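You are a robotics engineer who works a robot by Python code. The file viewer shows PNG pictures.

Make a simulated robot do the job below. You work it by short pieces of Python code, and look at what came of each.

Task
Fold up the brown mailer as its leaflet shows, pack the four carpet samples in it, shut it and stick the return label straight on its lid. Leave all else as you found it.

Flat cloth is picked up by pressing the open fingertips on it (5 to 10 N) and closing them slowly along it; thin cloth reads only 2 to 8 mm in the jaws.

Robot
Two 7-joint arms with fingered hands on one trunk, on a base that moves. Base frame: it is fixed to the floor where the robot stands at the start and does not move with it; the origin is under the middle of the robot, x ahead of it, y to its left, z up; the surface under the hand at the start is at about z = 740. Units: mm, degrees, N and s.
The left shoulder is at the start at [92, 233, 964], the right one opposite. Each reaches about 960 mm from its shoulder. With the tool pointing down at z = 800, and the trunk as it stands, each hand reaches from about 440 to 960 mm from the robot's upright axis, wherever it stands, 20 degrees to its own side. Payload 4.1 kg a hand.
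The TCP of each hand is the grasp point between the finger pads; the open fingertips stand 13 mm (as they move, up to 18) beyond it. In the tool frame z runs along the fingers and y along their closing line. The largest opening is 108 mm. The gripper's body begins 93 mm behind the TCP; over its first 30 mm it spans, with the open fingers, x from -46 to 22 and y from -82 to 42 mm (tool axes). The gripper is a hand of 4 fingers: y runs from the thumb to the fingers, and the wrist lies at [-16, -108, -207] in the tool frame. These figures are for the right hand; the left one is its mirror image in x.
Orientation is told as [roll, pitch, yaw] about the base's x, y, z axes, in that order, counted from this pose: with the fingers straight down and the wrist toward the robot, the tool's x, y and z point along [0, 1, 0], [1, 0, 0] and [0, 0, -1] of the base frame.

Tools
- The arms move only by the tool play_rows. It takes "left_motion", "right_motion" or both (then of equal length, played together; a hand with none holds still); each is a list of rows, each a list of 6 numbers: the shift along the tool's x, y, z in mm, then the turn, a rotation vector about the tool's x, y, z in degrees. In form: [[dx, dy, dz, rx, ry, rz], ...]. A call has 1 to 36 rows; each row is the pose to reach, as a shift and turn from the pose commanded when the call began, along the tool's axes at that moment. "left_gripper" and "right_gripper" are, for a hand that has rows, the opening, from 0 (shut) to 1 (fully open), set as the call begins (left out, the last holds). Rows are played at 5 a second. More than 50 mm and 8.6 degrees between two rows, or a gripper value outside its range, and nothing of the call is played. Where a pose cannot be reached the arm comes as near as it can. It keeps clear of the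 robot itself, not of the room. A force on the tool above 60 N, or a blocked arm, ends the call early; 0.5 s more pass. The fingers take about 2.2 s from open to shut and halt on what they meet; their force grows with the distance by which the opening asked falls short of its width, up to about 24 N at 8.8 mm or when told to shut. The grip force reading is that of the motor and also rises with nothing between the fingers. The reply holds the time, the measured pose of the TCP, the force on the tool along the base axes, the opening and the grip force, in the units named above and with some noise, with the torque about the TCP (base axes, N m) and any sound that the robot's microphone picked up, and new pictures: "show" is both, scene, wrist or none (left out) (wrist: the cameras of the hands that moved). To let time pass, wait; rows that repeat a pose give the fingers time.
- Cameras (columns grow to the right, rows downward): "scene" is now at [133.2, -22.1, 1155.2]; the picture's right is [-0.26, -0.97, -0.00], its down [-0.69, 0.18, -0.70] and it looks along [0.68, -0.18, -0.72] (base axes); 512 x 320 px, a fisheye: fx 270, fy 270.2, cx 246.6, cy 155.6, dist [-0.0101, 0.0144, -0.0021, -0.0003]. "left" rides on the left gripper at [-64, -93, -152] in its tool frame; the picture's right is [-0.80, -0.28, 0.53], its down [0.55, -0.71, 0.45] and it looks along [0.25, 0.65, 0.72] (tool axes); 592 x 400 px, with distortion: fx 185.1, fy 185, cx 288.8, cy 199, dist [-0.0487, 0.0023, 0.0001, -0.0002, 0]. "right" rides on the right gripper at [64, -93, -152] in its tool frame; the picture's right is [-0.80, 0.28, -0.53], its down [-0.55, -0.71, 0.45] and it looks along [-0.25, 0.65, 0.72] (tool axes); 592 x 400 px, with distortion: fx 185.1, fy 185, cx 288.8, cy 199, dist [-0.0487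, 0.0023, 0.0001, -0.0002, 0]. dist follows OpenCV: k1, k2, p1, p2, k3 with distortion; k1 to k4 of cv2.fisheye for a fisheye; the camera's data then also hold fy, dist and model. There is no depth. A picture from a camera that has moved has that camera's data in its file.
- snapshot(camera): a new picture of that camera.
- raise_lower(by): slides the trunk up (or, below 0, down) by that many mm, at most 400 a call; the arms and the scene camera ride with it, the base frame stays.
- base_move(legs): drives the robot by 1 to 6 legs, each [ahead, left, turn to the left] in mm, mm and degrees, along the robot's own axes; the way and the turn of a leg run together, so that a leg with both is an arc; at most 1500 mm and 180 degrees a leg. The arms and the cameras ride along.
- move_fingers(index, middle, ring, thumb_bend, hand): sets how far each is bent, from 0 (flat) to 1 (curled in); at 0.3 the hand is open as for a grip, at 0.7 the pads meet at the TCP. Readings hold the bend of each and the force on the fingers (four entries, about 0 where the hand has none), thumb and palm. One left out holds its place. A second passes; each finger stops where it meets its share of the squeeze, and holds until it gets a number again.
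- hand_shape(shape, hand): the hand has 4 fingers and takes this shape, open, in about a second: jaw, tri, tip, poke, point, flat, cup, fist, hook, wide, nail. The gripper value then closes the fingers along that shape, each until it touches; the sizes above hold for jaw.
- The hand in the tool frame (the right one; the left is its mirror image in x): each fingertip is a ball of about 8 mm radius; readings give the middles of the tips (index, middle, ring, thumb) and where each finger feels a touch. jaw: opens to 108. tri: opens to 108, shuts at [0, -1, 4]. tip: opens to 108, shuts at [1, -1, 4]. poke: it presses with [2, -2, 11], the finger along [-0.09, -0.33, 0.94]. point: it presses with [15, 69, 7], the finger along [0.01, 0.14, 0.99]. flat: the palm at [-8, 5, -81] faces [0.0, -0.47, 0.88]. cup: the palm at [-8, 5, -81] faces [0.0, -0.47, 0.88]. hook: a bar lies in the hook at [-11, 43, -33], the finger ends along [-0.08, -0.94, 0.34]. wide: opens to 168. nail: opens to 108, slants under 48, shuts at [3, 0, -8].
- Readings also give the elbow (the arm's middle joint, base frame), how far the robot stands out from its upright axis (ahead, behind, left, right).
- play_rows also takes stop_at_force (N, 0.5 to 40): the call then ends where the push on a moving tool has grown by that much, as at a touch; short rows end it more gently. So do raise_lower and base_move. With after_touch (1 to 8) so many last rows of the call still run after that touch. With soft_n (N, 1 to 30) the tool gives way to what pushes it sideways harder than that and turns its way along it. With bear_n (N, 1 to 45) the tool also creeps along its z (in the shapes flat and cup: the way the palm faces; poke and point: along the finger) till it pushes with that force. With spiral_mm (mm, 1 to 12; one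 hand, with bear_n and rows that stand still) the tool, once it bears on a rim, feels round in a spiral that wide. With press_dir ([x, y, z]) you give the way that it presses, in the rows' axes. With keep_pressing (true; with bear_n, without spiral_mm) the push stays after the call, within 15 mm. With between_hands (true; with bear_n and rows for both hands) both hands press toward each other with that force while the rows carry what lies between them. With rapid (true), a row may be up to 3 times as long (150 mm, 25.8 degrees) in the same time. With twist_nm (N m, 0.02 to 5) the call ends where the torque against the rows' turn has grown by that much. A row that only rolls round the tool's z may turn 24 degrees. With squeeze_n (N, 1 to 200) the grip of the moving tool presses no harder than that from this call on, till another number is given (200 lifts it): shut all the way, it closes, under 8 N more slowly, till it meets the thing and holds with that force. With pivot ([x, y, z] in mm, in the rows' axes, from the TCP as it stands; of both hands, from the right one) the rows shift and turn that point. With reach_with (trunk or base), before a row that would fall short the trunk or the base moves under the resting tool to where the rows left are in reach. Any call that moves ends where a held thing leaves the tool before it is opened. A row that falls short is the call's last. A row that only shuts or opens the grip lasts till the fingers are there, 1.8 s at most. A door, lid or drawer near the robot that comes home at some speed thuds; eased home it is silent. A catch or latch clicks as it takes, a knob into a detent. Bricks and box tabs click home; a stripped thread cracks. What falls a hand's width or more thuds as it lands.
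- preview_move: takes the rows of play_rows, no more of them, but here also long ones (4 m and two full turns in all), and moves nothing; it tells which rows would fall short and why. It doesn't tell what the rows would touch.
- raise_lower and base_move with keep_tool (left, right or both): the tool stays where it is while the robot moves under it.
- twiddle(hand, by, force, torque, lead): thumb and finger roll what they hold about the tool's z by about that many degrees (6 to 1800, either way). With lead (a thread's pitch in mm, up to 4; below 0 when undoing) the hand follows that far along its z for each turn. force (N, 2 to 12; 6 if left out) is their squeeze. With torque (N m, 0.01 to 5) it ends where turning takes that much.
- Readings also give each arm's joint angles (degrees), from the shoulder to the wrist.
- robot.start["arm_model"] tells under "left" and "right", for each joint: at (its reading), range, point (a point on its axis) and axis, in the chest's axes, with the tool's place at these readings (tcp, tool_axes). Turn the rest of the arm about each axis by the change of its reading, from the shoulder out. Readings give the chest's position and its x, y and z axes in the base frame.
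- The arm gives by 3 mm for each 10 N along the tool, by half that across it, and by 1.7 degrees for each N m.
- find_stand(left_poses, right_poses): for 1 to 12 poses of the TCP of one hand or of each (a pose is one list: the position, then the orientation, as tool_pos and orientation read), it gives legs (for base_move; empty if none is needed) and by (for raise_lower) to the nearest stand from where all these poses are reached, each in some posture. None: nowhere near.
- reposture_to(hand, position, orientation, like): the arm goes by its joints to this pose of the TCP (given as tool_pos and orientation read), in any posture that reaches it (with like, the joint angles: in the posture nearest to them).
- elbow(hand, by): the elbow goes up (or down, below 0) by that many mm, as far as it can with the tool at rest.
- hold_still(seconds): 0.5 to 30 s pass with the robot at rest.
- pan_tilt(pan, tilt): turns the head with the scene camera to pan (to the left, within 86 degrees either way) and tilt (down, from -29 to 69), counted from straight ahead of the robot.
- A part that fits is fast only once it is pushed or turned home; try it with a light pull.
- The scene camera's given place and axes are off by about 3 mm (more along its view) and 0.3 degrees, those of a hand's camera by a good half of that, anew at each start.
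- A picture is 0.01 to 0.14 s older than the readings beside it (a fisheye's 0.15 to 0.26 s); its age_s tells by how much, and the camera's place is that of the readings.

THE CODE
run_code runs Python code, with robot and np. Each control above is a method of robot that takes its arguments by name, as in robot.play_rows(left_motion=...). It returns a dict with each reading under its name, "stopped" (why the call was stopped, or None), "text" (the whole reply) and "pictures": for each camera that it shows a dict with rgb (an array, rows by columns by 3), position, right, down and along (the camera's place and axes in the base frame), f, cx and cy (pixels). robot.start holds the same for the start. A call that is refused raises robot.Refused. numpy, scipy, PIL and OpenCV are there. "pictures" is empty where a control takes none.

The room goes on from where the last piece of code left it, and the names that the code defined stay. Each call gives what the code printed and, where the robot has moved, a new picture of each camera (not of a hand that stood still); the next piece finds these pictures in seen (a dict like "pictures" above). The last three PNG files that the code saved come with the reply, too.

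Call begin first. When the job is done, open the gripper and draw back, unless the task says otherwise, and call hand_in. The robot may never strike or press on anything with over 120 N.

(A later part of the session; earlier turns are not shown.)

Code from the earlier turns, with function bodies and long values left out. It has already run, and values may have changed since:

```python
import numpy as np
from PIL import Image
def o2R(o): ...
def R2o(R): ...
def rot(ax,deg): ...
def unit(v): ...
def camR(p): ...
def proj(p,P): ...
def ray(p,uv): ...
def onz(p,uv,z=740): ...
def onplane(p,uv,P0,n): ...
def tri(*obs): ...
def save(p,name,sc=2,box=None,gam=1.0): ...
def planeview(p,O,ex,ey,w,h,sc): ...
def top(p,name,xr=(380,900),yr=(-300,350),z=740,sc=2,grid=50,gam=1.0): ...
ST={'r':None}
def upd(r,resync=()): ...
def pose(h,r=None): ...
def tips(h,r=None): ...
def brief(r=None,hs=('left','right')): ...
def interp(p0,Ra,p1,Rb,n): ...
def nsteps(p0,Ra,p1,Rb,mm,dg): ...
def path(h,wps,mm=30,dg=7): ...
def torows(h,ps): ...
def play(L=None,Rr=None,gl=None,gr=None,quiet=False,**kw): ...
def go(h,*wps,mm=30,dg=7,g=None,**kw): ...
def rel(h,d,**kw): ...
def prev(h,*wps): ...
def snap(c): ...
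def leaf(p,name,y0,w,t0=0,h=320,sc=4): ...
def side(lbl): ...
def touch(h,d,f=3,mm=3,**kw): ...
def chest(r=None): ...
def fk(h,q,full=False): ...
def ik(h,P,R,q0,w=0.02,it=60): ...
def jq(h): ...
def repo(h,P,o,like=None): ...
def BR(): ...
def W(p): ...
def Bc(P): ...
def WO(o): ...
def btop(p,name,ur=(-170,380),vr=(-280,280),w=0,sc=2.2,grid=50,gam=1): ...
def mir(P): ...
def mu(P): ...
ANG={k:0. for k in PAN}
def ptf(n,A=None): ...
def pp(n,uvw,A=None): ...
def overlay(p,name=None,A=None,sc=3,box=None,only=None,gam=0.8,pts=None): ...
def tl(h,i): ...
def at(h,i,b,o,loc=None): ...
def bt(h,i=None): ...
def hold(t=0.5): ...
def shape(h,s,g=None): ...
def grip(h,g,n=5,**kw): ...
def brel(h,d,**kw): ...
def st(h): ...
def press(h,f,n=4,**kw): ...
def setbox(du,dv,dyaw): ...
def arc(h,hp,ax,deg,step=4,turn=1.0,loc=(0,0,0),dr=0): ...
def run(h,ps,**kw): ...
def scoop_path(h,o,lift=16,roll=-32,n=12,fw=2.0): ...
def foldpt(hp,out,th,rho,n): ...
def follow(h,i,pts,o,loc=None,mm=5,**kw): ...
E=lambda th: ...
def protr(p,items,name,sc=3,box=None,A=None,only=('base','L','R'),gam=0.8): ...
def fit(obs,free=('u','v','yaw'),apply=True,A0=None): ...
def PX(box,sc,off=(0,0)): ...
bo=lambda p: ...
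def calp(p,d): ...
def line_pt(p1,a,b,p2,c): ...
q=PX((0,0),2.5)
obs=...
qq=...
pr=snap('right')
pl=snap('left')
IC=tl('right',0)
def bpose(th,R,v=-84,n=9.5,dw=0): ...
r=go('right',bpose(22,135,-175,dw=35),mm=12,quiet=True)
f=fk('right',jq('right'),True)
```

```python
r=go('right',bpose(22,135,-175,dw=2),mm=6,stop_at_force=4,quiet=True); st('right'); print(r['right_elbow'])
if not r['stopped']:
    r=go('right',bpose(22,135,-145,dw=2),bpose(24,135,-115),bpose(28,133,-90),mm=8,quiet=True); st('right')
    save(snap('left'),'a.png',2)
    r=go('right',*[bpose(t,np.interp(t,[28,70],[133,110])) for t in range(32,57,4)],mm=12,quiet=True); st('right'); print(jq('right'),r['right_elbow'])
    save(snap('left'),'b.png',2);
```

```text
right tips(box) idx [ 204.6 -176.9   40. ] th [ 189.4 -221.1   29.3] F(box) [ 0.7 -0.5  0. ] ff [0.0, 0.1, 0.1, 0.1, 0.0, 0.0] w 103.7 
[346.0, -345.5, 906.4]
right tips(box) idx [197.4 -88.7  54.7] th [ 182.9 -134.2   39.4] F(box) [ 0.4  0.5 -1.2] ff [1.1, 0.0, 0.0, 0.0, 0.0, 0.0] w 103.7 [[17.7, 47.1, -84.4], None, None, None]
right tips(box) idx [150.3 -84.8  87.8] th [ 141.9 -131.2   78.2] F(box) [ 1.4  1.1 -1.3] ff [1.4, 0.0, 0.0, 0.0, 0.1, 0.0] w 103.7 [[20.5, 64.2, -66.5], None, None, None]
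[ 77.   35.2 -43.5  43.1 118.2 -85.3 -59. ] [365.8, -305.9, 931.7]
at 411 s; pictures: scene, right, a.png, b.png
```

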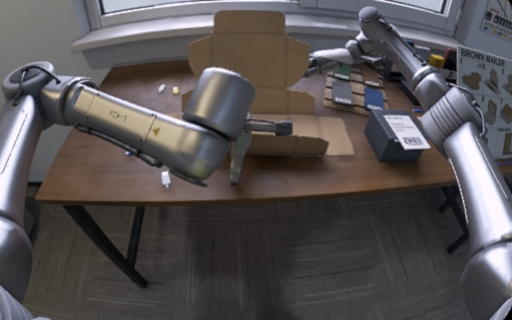

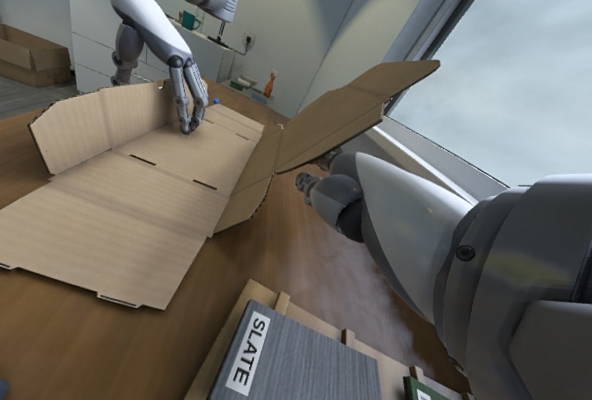

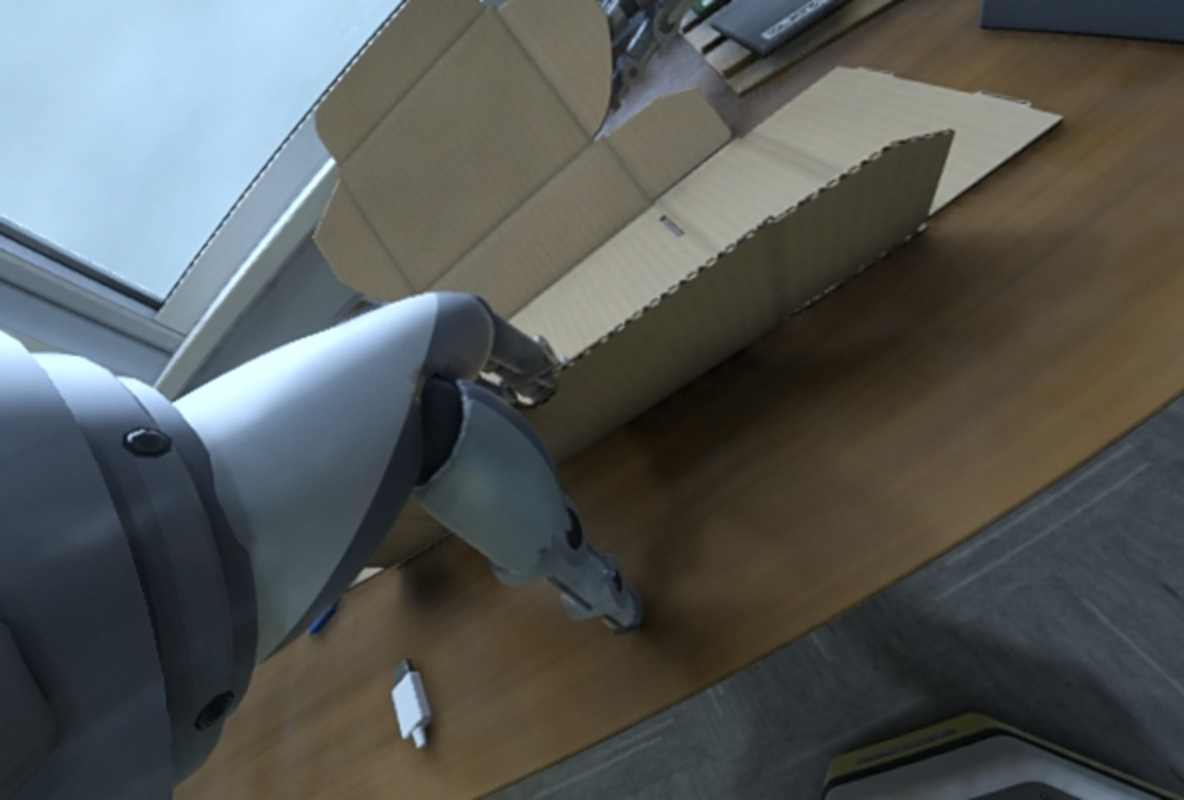

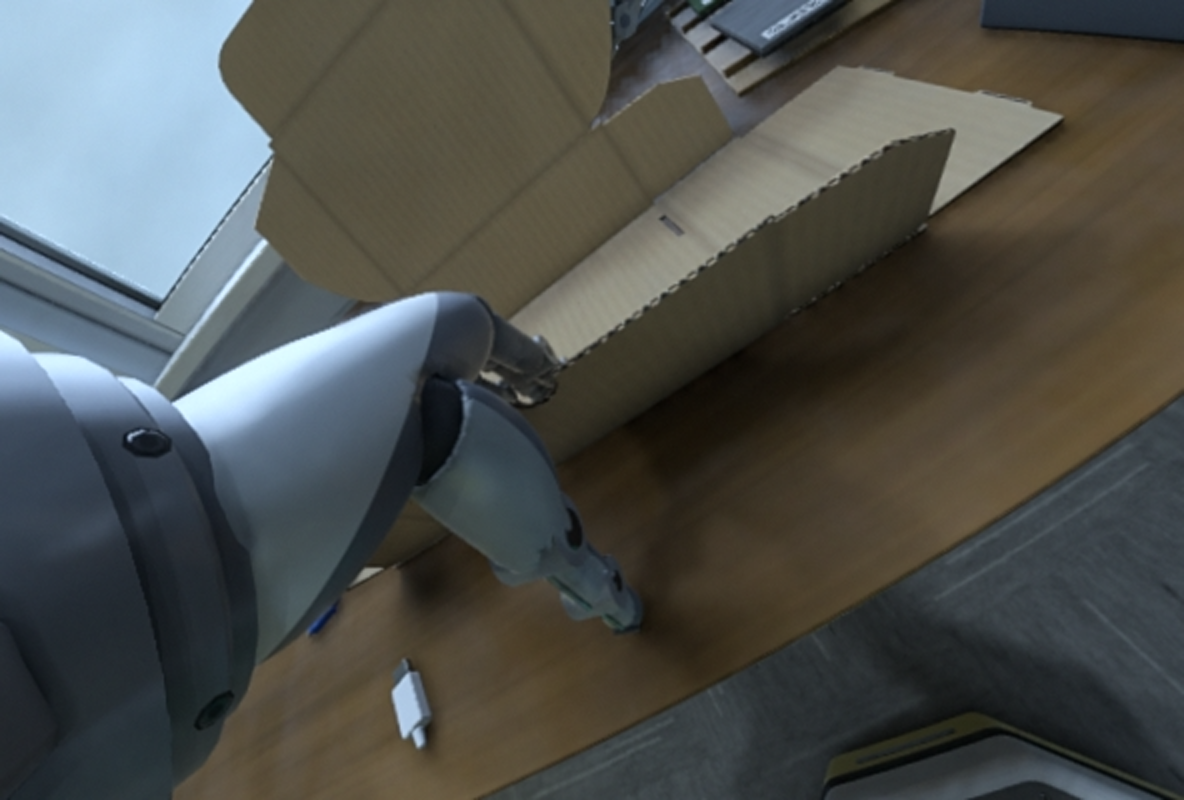

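```python
def bpose(th,R,v=-82,n=9.5,dw=0):
    yaw=np.interp(th,[25,56,80,95],[72,84.4,85,92]); pit=np.interp(th,[25,60,100],[-18,-18,-3]); roll=np.interp(th,[25,56,80,95,140],[0,10,16,10,-32])
    return at('right',0,foldpt([74.5,v,0],[1,0,0],th,R,n)+[0,0,dw],rot('y',roll)@o2R([0,pit,yaw]),IC)
RR=lambda t:np.interp(t,[28,70,95],[133,108,88])
r=go('right',*[bpose(t,RR(t)) for t in range(60,86,4)],mm=12,quiet=True); st('right'); print(jq('right'),r['right_elbow'])
r=go('right',*[bpose(t,RR(t)) for t in range(88,113,4)],mm=12,quiet=True); st('right'); st('left'); print(jq('right'),r['right_elbow'])
pr=snap('right'); overlay(pr,'a.png',A={'B':108,'lid':10},sc=2.5,box=(0,0,480,400));
```

```text
right tips(box) idx [ 97.5 -80.4  93.7] th [  92.4 -130.2   92.3] F(box) [2.5 0.4 1.3] ff [0.3, 0.0, 0.0, 0.0, 1.8, 0.0] w 103.7 [[19.6, 103.3, -24.7], None, None, [20.8, 55.2, -28.8]]
[ 75.7  40.9 -47.1  59.3 117.9 -88.4 -47.3] [351.5, -340.0, 942.1]
right tips(box) idx [ 51.4 -79.7  83.4] th [  50.7 -132.3   83.5] F(box) [0.6 1.1 2.2] ff [2.3, 0.0, 0.0, 0.0, 0.0, 0.0] w 0.1 [[18.7, 104.9, -25.2], None, None, None]
left tips(box) idx [-36.1   4.7   8.1] th [-154.4   21.7   10.6] F(box) [-4.8 -0.1 18.9] ff [0.1, 19.9, 0.1, 0.1, 0.0, 0.0] w 103.4 [None, [10.9, 61.5, 12.8], None, None]
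[ 69.6  50.9 -46.7  87.8 107.1 -75.2 -47.5] [311.7, -402.3, 933.9]
at 415 s; pictures: scene, right, a.png
```

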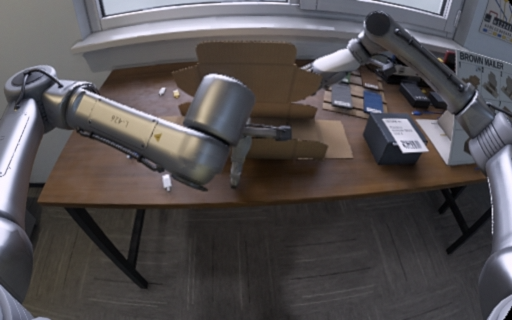

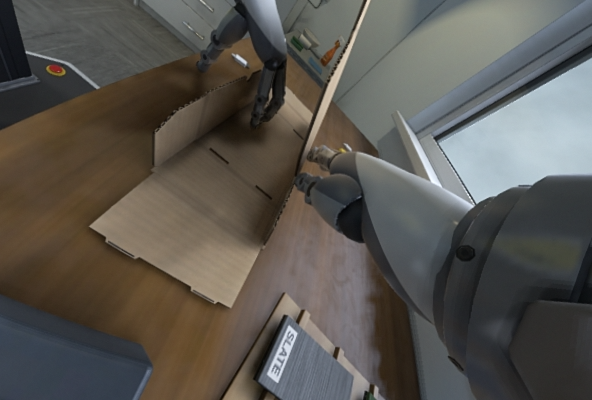

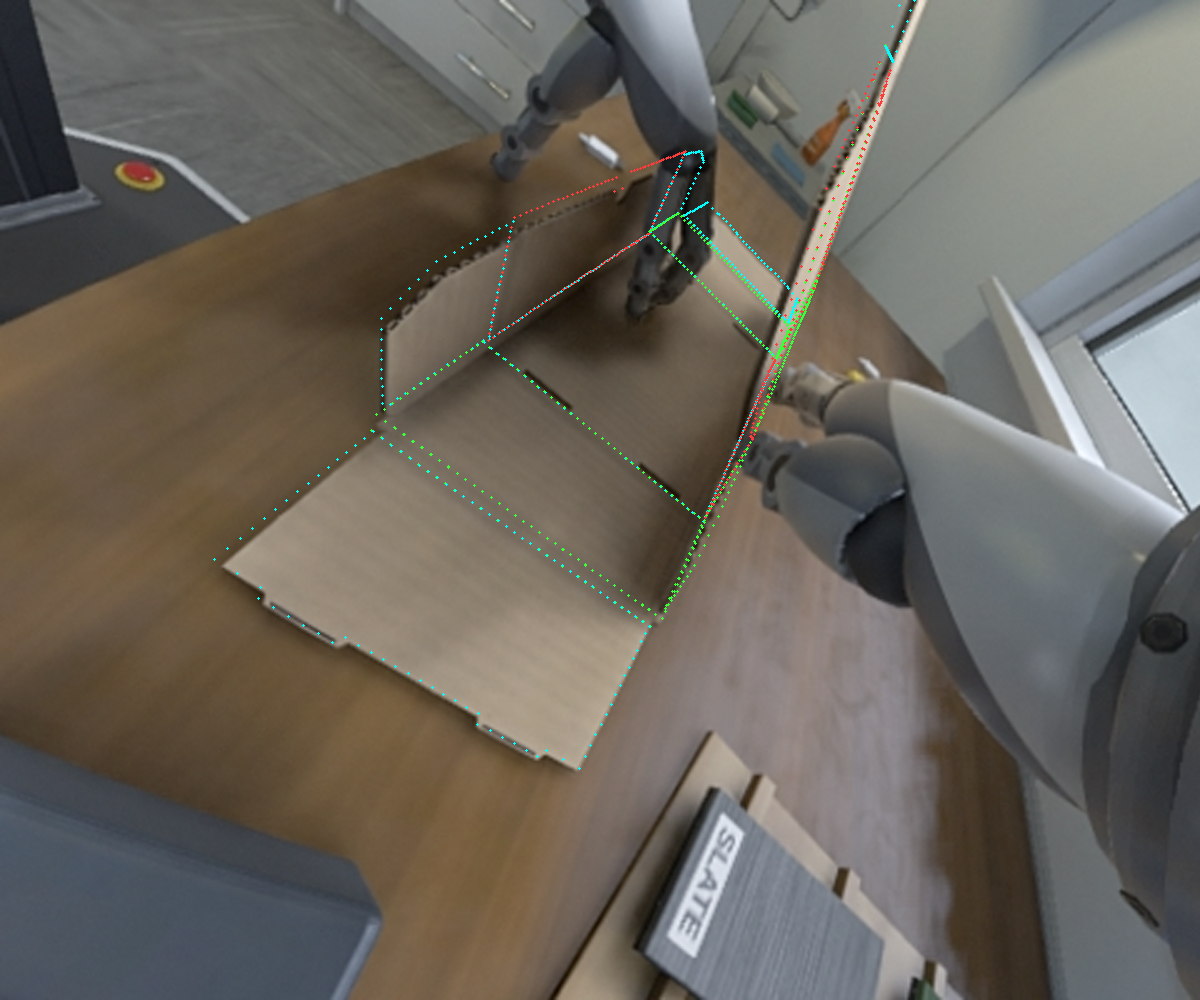

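```python
r=go('right',*[bpose(t,85) for t in range(115,135,3)],mm=12,quiet=True); st('right'); hold(3)
pr=snap('right'); a=overlay(pr,None,A={'B':130,'lid':6},sc=2,box=(60,0,480,400))
r=go('right',*[bpose(t,85) for t in range(128,75,-5)],mm=12,quiet=True); st('right'); hold(2)
pr=snap('right'); b=overlay(pr,None,A={'B':90,'lid':0},sc=2,box=(60,0,480,400))
Image.fromarray(np.hstack([a,b])).save('a.png')
```

```text
right tips(box) idx [ 24.7 -82.   68.2] th [  22.8 -132.9   68.8] F(box) [2.2 0.4 1.8] ff [2.9, 0.0, 0.0, 0.0, 0.0, 0.0] w 0.1 [[17.2, 103.0, -22.8], None, None, None]
right tips(box) idx [105.2 -82.   78.5] th [  96.3 -131.1   75. ] F(box) [ 0.3  0.1 -0.2] ff [0.0, 0.0, 0.0, 0.1, 0.1, 0.0] w 103.8
at 424 s; pictures: scene, right, a.png
```

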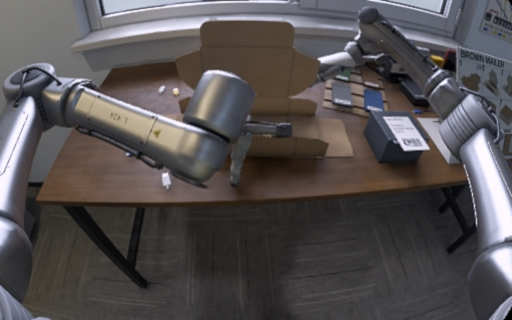

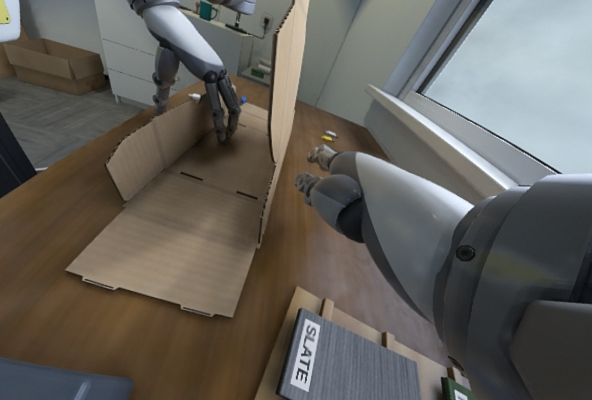

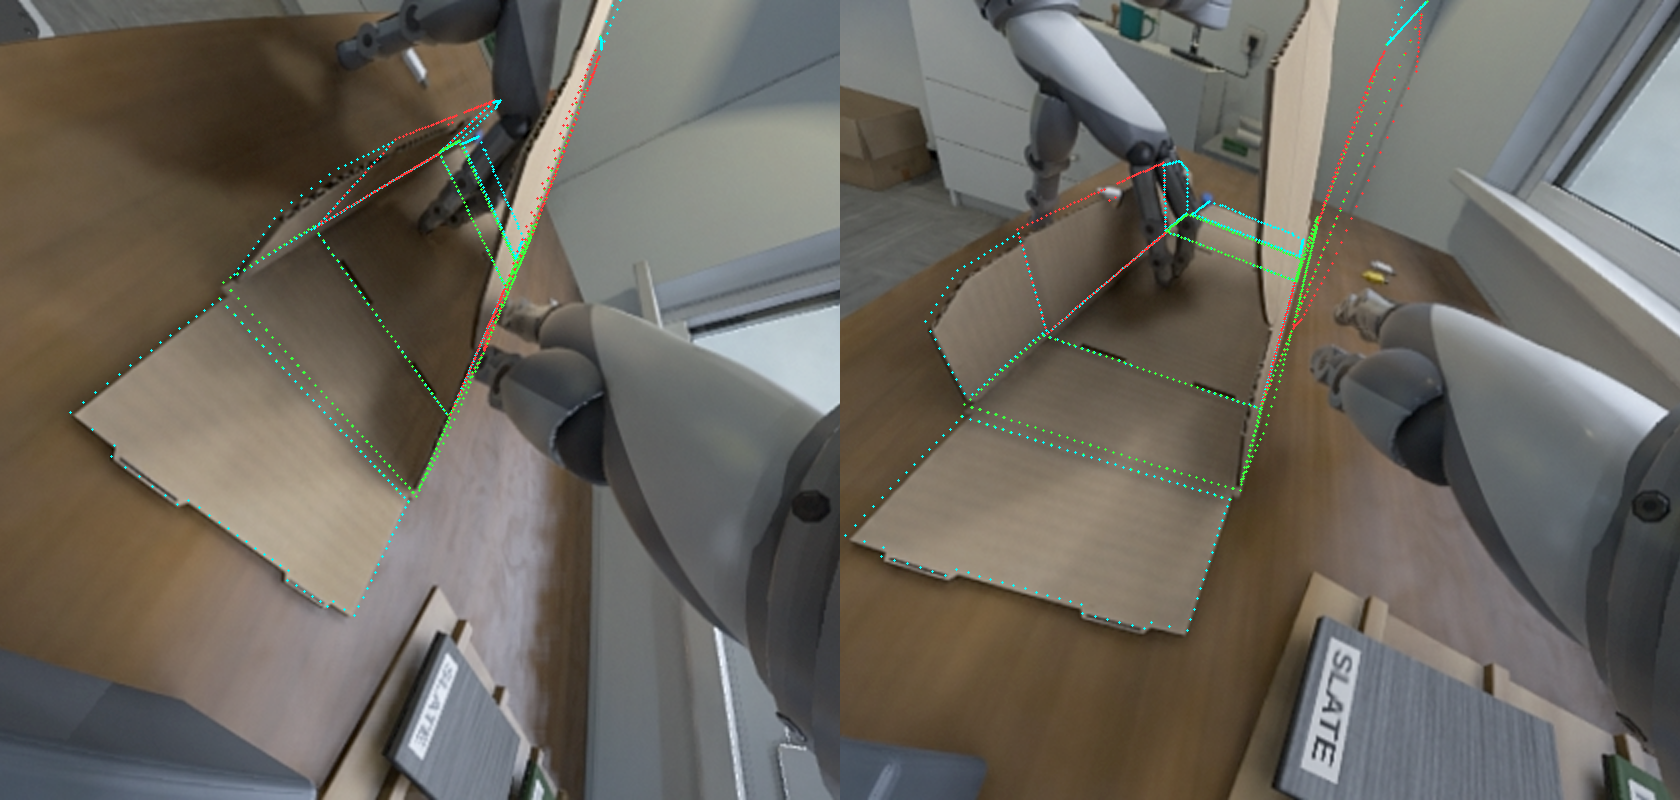

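```python
ims=[]
for t in (15,30):
    hold(t); pr=snap('right'); ims.append(overlay(pr,None,A={'B':94,'lid':4,'WR':6},sc=3,box=(60,0,340,330)))
Image.fromarray(np.hstack(ims)).save('a.png')
```

```text
at 469 s; pictures: scene, a.png
```

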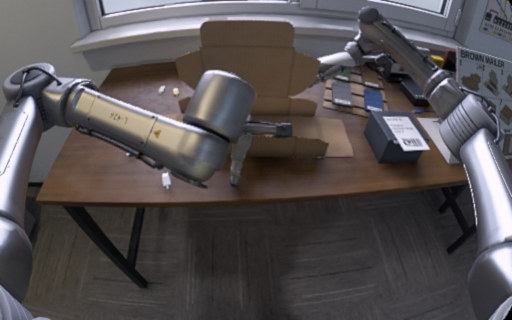

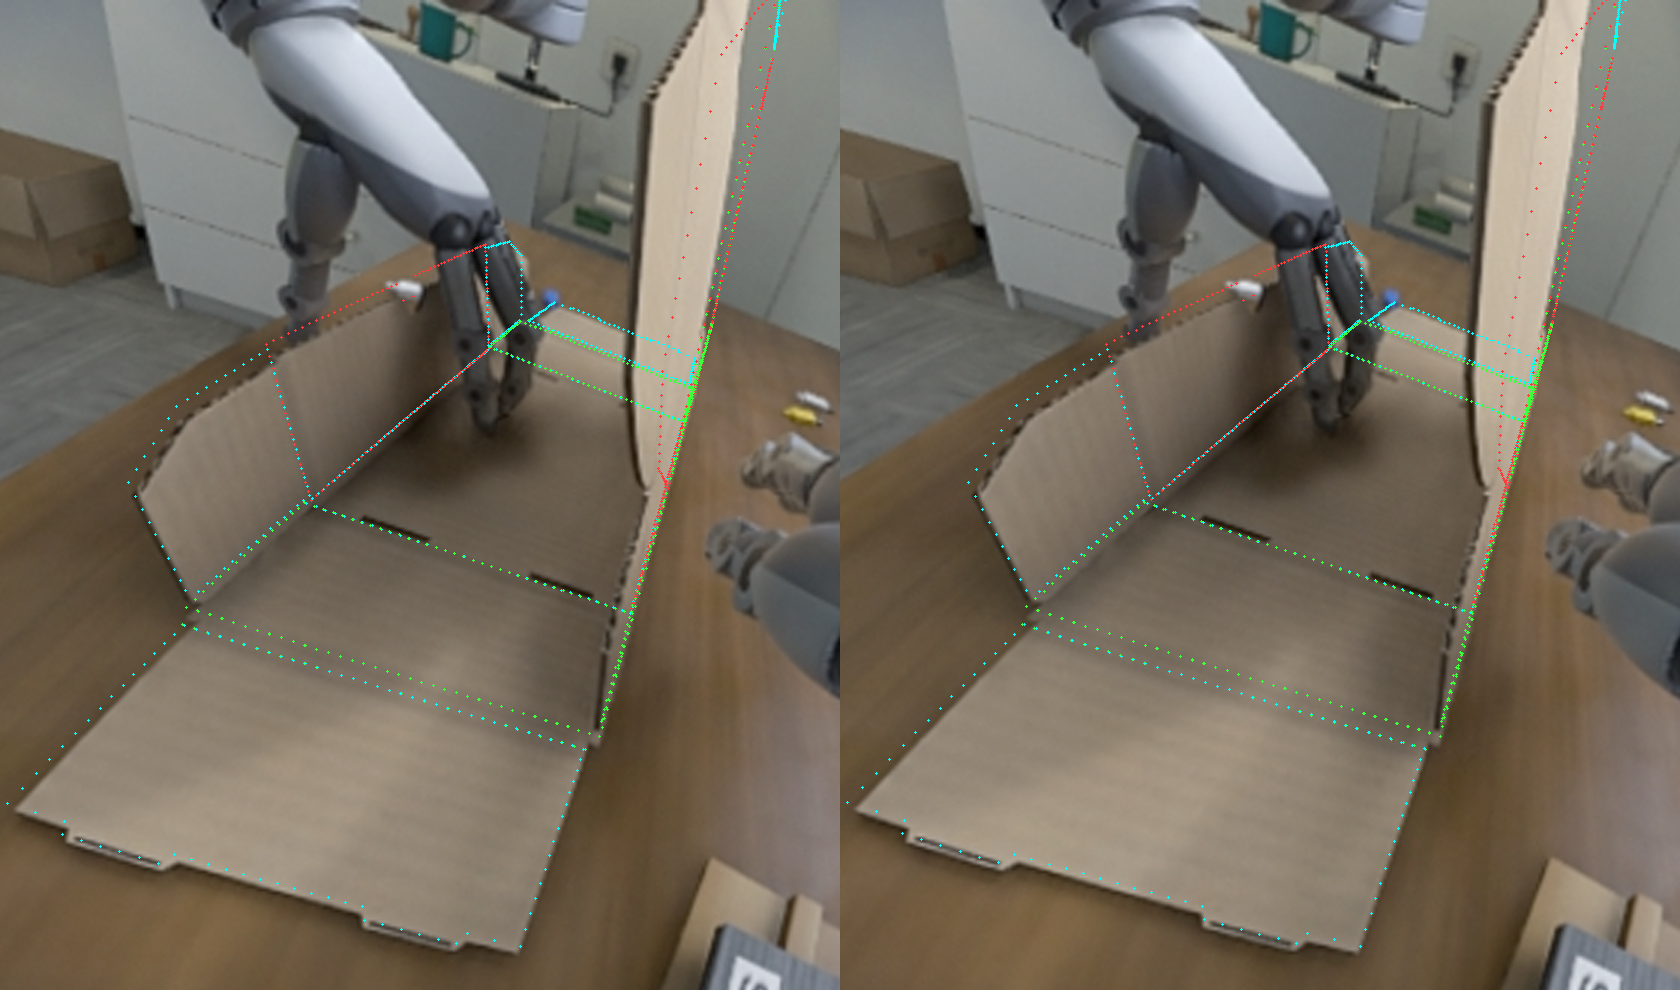

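```python
ANG.update(B=100,lid=4,WR=8)
go('right',bpose(80,95,-200,dw=25),quiet=True)
go('right',(W([10,-260,130]),WO([0,-5,70])),quiet=True)
shape('right','point'); hold(0.6); PT=tl('right',0); print(ST['r']['right_fingertips'])
OP=[0,-12,45]
follow('right',0,[[10,-90,120],[35,-65,56]],OP,PT,mm=25); hold()
pr=snap('right'); a=overlay(pr,None,sc=2,box=(0,0,480,400))
follow('right',0,[[74.5+55*np.cos(np.radians(76))-8,-65,55]],OP,PT,mm=5); hold(); st('right')
follow('right',0,[[35,-65,56]],OP,PT,mm=6); hold(1)
pr=snap('right'); b=overlay(pr,None,sc=2,box=(0,0,480,400))
Image.fromarray(np.hstack([a,b])).save('a.png')
```

```text
[[14.5, 67.9, -0.2], [-11.4, -7.8, -58.5], [-27.1, -10.2, -68.5], [10.4, 35.1, -30.0]]
right tips(box) idx [ 78.3 -65.8  52.5] th [ 54.3 -96.2  73.1] F(box) [-1.   0.6  0.1] ff [1.2, 0.0, 0.1, 0.0, 0.1, 0.1] w 103.7 [[11.1, 74.1, 5.9], None, None, None]
at 482 s; pictures: scene, right, a.png
```

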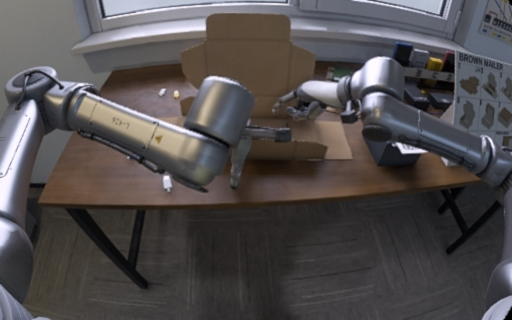

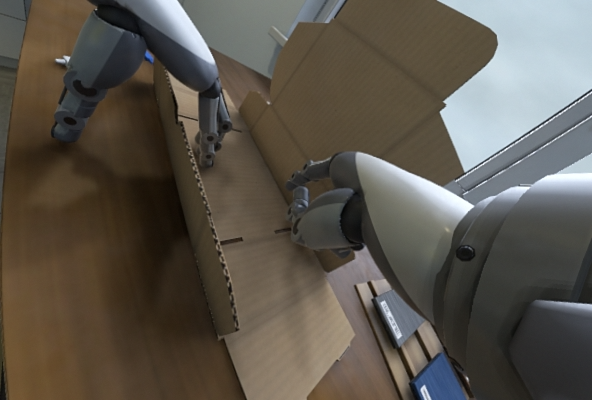

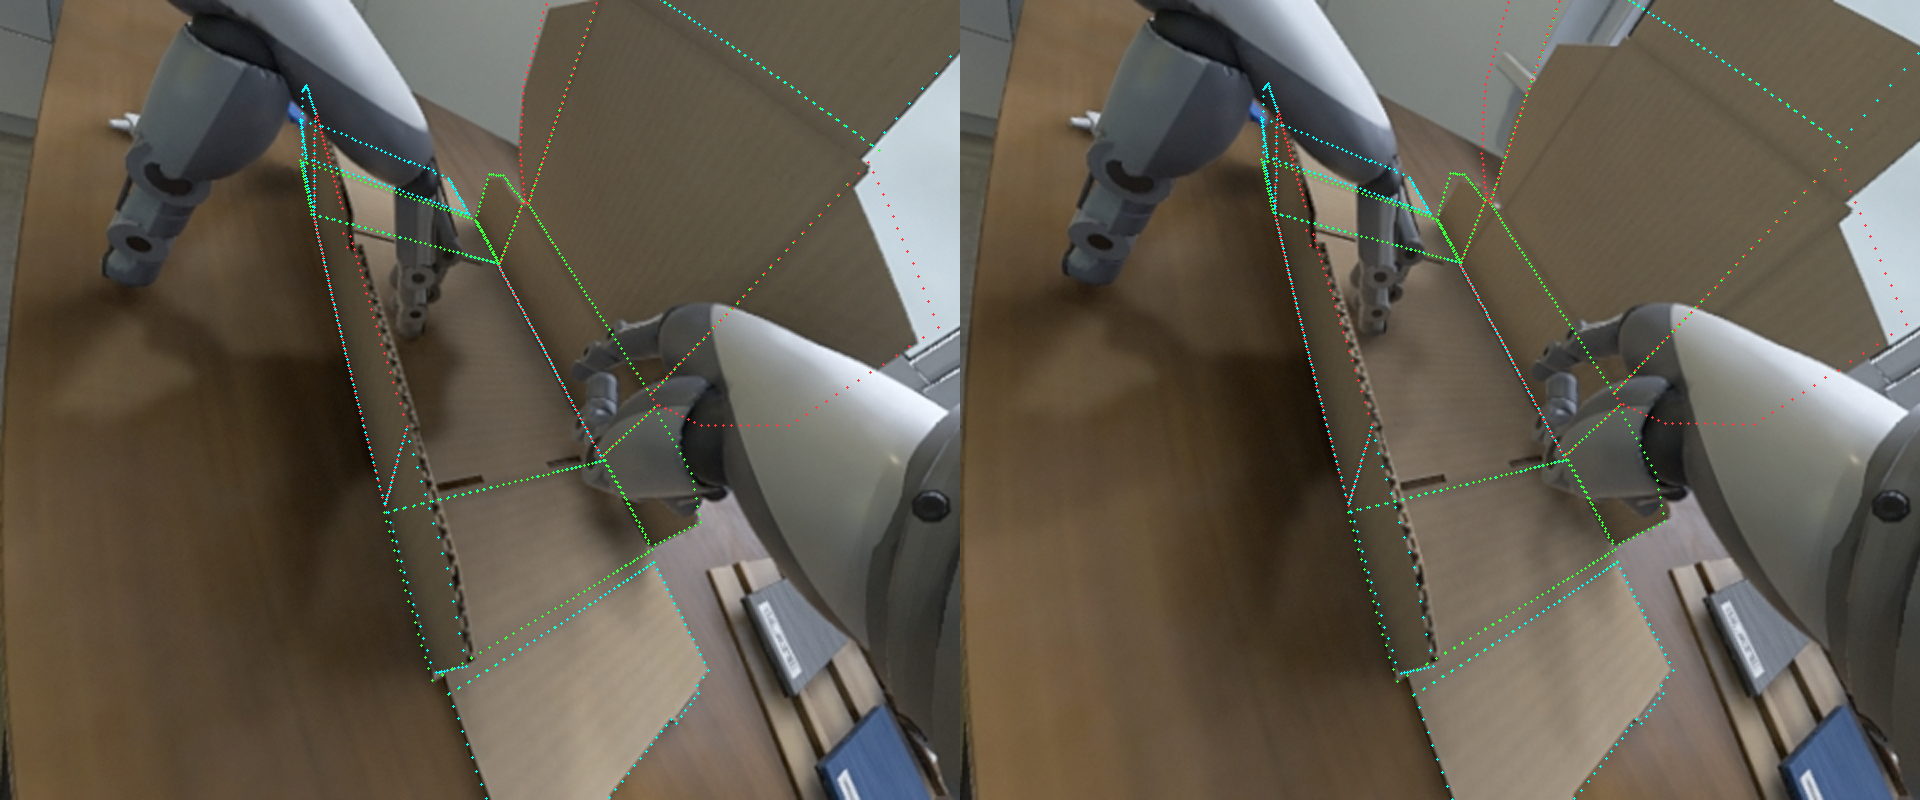

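```python
q=PX((0,0),2,(960,0))
obs=[(pr,q(1557,45),'WL',(265,155)),(pr,q(1618,46),'lid',(285,96)),(pr,q(1850,207),'lid',(285,-96)),(pr,q(1890,345),'WR',(265,-155)),(pr,q(1504,208),'lid',(143,96)),(pr,q(1444,480),'base',(-24,-101.5)),(pr,q(1508,462),'base',(24,-101.5)),(pr,q(1671,670),'Ri',(69,-248)),(pr,q(1432,660),'FR',(-124,-173)),(pr,q(1407,680),'R',(-75.5,-175))]
fit(obs,('u','v','w','yaw','B','lid','WR','WL','F'),apply=False,A0={'B':88})
overlay(pr,'a.png',A={'B':88,'lid':2,'F':86},sc=3,box=(100,0,480,400));
```

```text
{'u': 3.1, 'v': 0.8, 'w': -5.6, 'yaw': 0.2, 'B': 88.5, 'lid': -1.3, 'WR': -11.6, 'WL': -1.6, 'F': 79.8} res mm [5.6 3.4 4.2 2.4 4.7 1.1 3.  3.  0.6 2.9]
at 482 s; pictures: a.png
```

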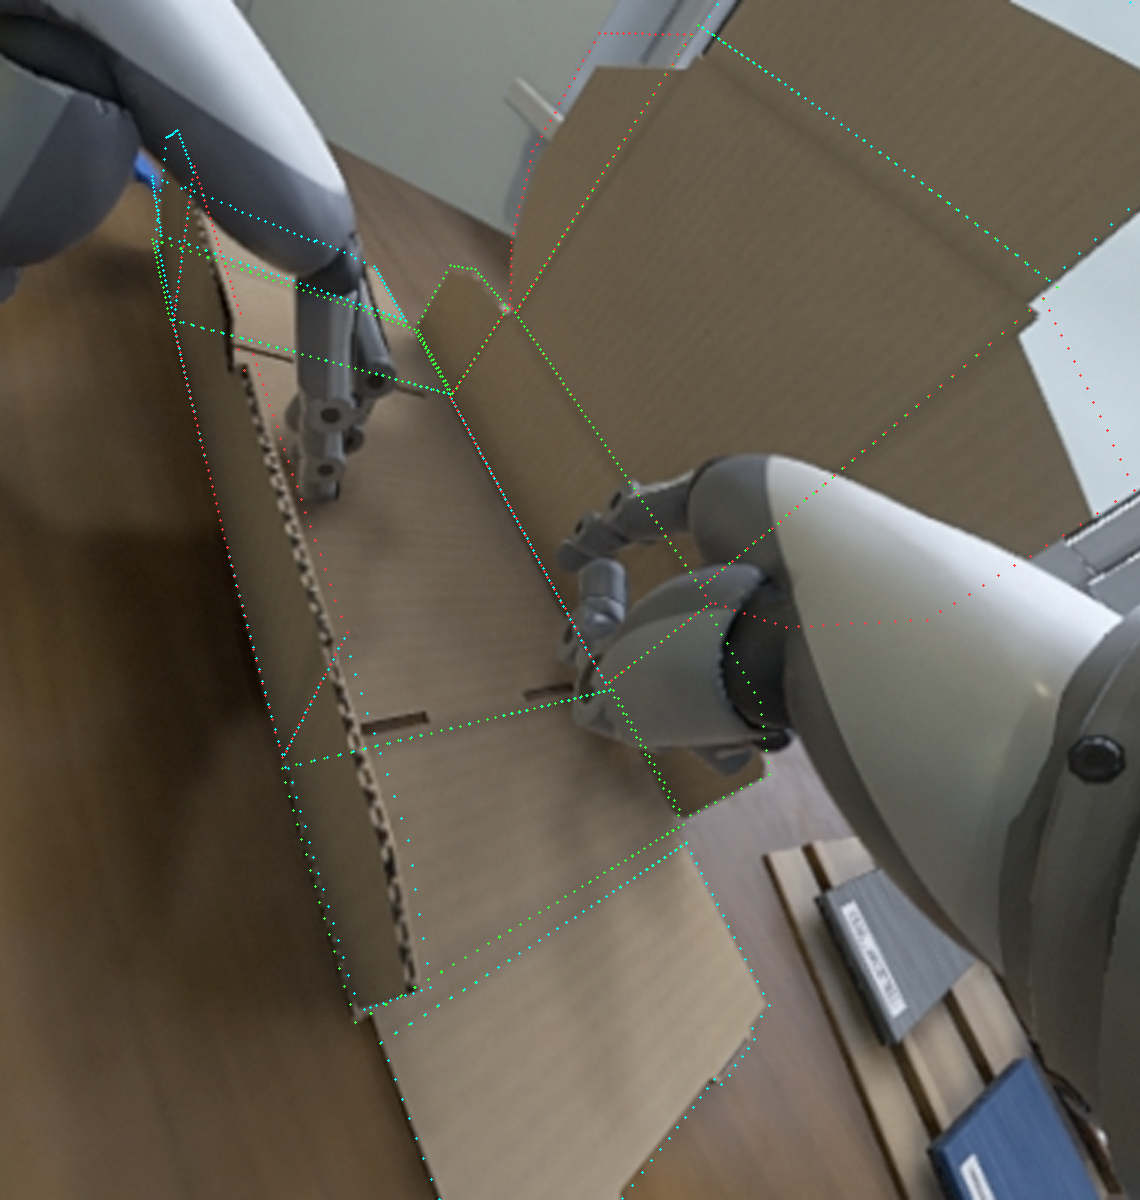

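```python
ANG.update(B=88,lid=0,WR=0,F=80)
follow('right',0,[[15,-75,110]],OP,PT,mm=20)
brel('left',[0,0,12],mm=4,quiet=True); brel('left',[-10,20,80],mm=15,quiet=True)
shape('right','poke'); shape('left','nail',0.42); hold(0.5)
PK=tl('right',0); print(PK, ST['r']['left_fingertips'])
def holder(h,b,o,f=14):
    go(h,at(h,0,[b[0],b[1],95],o),at(h,0,[b[0],b[1],13],o),mm=20,quiet=True)
    touch(h,[0,0,-9],f=2.5,mm=2); press(h,f,n=6,keep_pressing=True); st(h)
go('left',at('left',3,[-110,70,100],[0,-8,0]),quiet=True)
holder('right',[15,-50],[0,0,75],16)
pl=snap('left'); pr=snap('right')
overlay(pl,'a.png',sc=2,box=(150,0,592,400)); overlay(pr,'b.png',sc=2,box=(0,0,440,400));
```

```text
[2.9 1.2 3.4] [[-1.1, 30.1, -7.4], [9.3, -3.6, -50.5], [27.1, -7.7, -60.5], [2.0, -31.2, -9.0]]
t=496.3 STOP:stopped in row 3 (right hand): the force on the tool changed by as much as was asked; the commanded pose now lies on the row's line, as far along as the tool got
  right [579.2, 0.3, 755.5] [-0.1, 0.4, 71.5] F [0.7, -0.4, 0.3] w 0.4 g 0.0 ff [0.0, 0.0, 0.0, 0.0, 0.1, 0.0]
   > right joints allow a turn about the tool's z of: [110.0, -160.0]
   > stops so far: 4
   > stopped in row 3 (right hand): the force on the tool changed by as much as was asked; the commanded pose now lies on the row's line, as far along as the tool got
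right tips(box) idx [ 15.5 -52.    9.3] th [  9.1 -55.3  56.7] F(box) [-0.4  3.4 14. ] ff [14.3, 0.1, 0.0, 0.0, 0.0, 0.0] w 0.4 [[5.1, 3.3, 11.9], None, None, None]
at 498 s; pictures: scene, right, left, a.png, b.png
```

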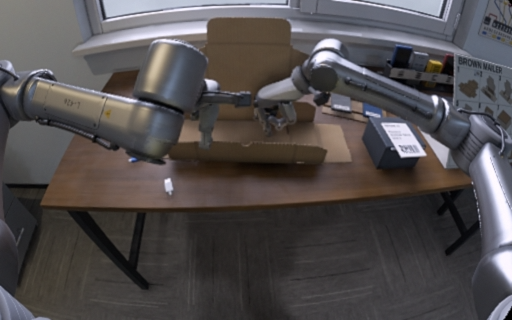

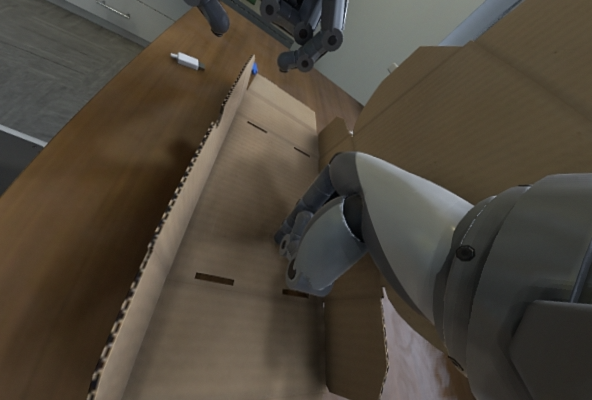

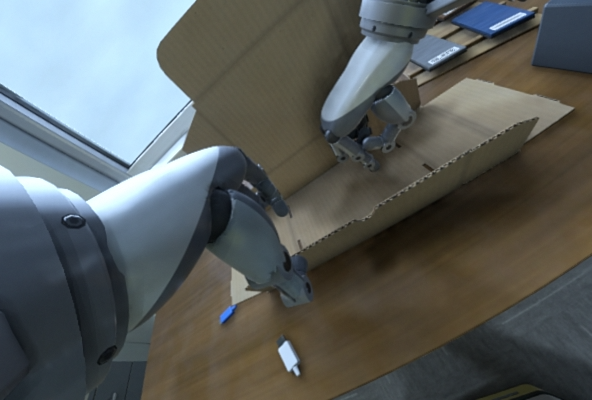

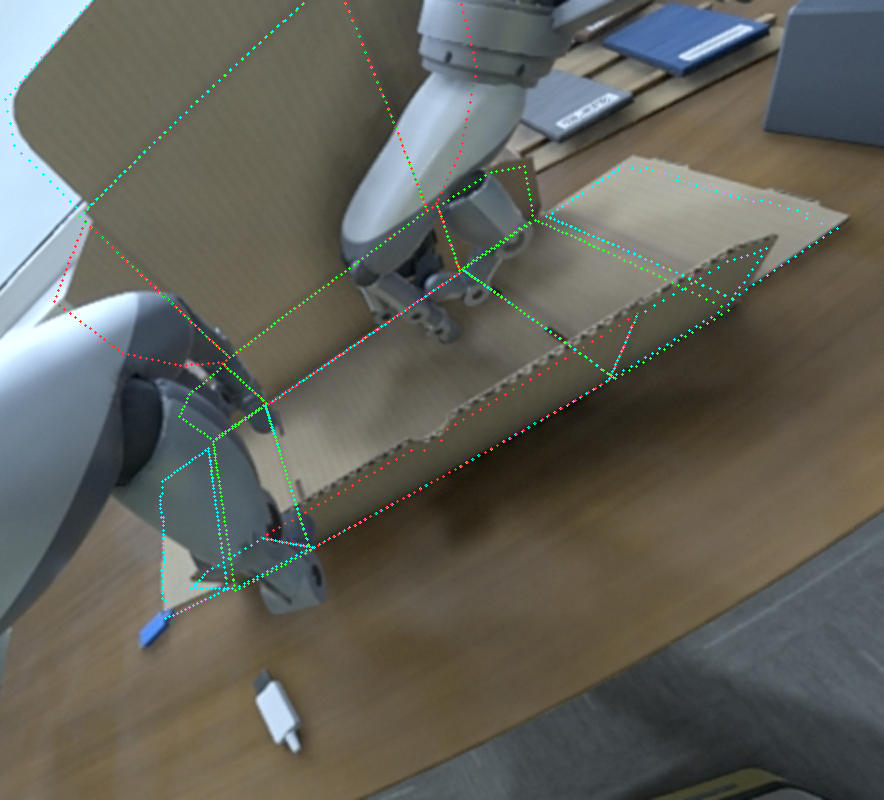

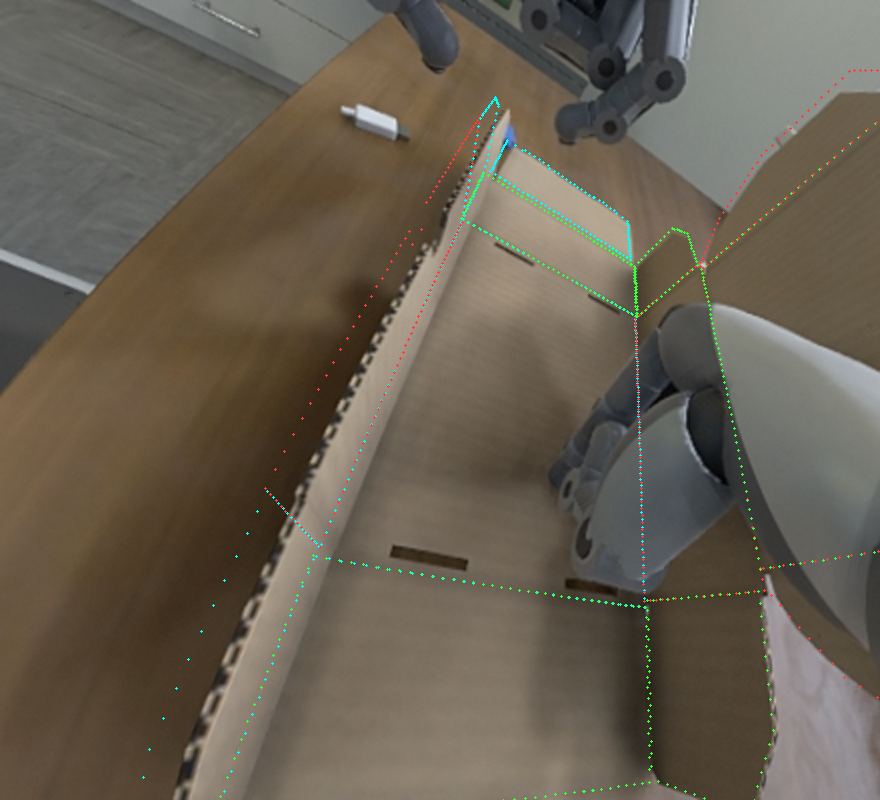

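```python
q=PX((0,0),2)
obs=[(pr,q(391,551),'base',(-55,-101.5)),(pr,q(467,565),'base',(-24,-101.5)),(pr,q(566,583),'base',(24,-101.5)),(pr,q(495,245),'base',(-55,101.5)),(pr,q(533,263),'base',(-24,101.5)),(pr,q(589,297),'base',(24,101.5)),(pr,q(620,311),'base',(55,101.5)),(pr,q(431,250),'F',(-142,-10)),(pr,q(510,112),'FL',(-124,173)),(pr,q(764,588),'B',(141,-104)),(pr,q(702,267),'B',(141,104))]
fit(obs,('u','v','w','yaw','B','F'),apply=False)
obs=[(pl,q(x+300,y),n,uv) for x,y,n,uv in[(848,216,'Ri',(-69,-248)),(632,157,'Ri',(69,-248)),(776,236,'FR',(-124,-173)),(447,424,'F',(-142,-10)),(413,440,'F',(-142,10)),(550,330,'base',(-24,-101.5)),(298,481,'base',(-24,101.5)),(166,612,'Li',(-69,248)),(534,157,'BR',(124,-173)),(92,217,'lid',(285,96))]]
fit(obs,('u','v','w','yaw','B','F'),apply=False)
```

```text
{'u': 4.6, 'v': 0.7, 'w': -1.2, 'yaw': -0.2, 'B': 88.0, 'F': 83.7} res mm [0.1 0.6 0.4 1.6 1.1 1.5 1.4 2.4 1.5 1.  0.7]
{'u': 0.9, 'v': -4.8, 'w': 2.5, 'yaw': -0.6, 'B': 89.5, 'F': 81.0} res mm [2.4 1.1 1.1 3.2 0.6 1.4 1.1 0.2 1.3 3.5]
at 498 s; pictures: none, as the robot has not moved
```

```python
setbox(2.5,-1,-0.3)
THL=tl('left',3); hp=[-76.5,55,0]; out=[-1,0,0]
follow('left',3,[[-108,55,95],foldpt(hp,out,70,56,12)],[0,-8,0],THL,mm=12)
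follow('left',3,[foldpt(hp,out,t,55,10) for t in list(range(80,126,5))+[129]],[0,-8,0],THL,mm=7); hold(1); st('left')
p1=snap('right')
follow('left',3,[foldpt(hp,out,t,56,11) for t in range(120,69,-10)]+[[-108,55,100]],[0,-8,0],THL,mm=8); hold(0.5)
p2=snap('right')
it=[('F','F',(-142,-10),range(70,140,2)),('FL','F',(-124,173),range(70,140,2))]
Image.fromarray(np.hstack([protr(calp(p,[2,1.7,-1.2]),it,None,box=(60,30,360,400),sc=3) for p in(p1,p2)])).save('a.png')
```

```text
{'O': array([567.1,  53.8, 743. ]), 'yaw': np.float64(-3.708983802610306)}
left tips(box) idx [ 8.3 52.6 49.2] th [-52.6  56.1  44.8] F(box) [-3.9  1.4  0.6] ff [0.1, 0.1, 0.0, 0.1, 3.7, 0.0] w 46.2 [None, None, None, [6.6, -27.3, 0.2]]
at 508 s; pictures: scene, left, a.png
```

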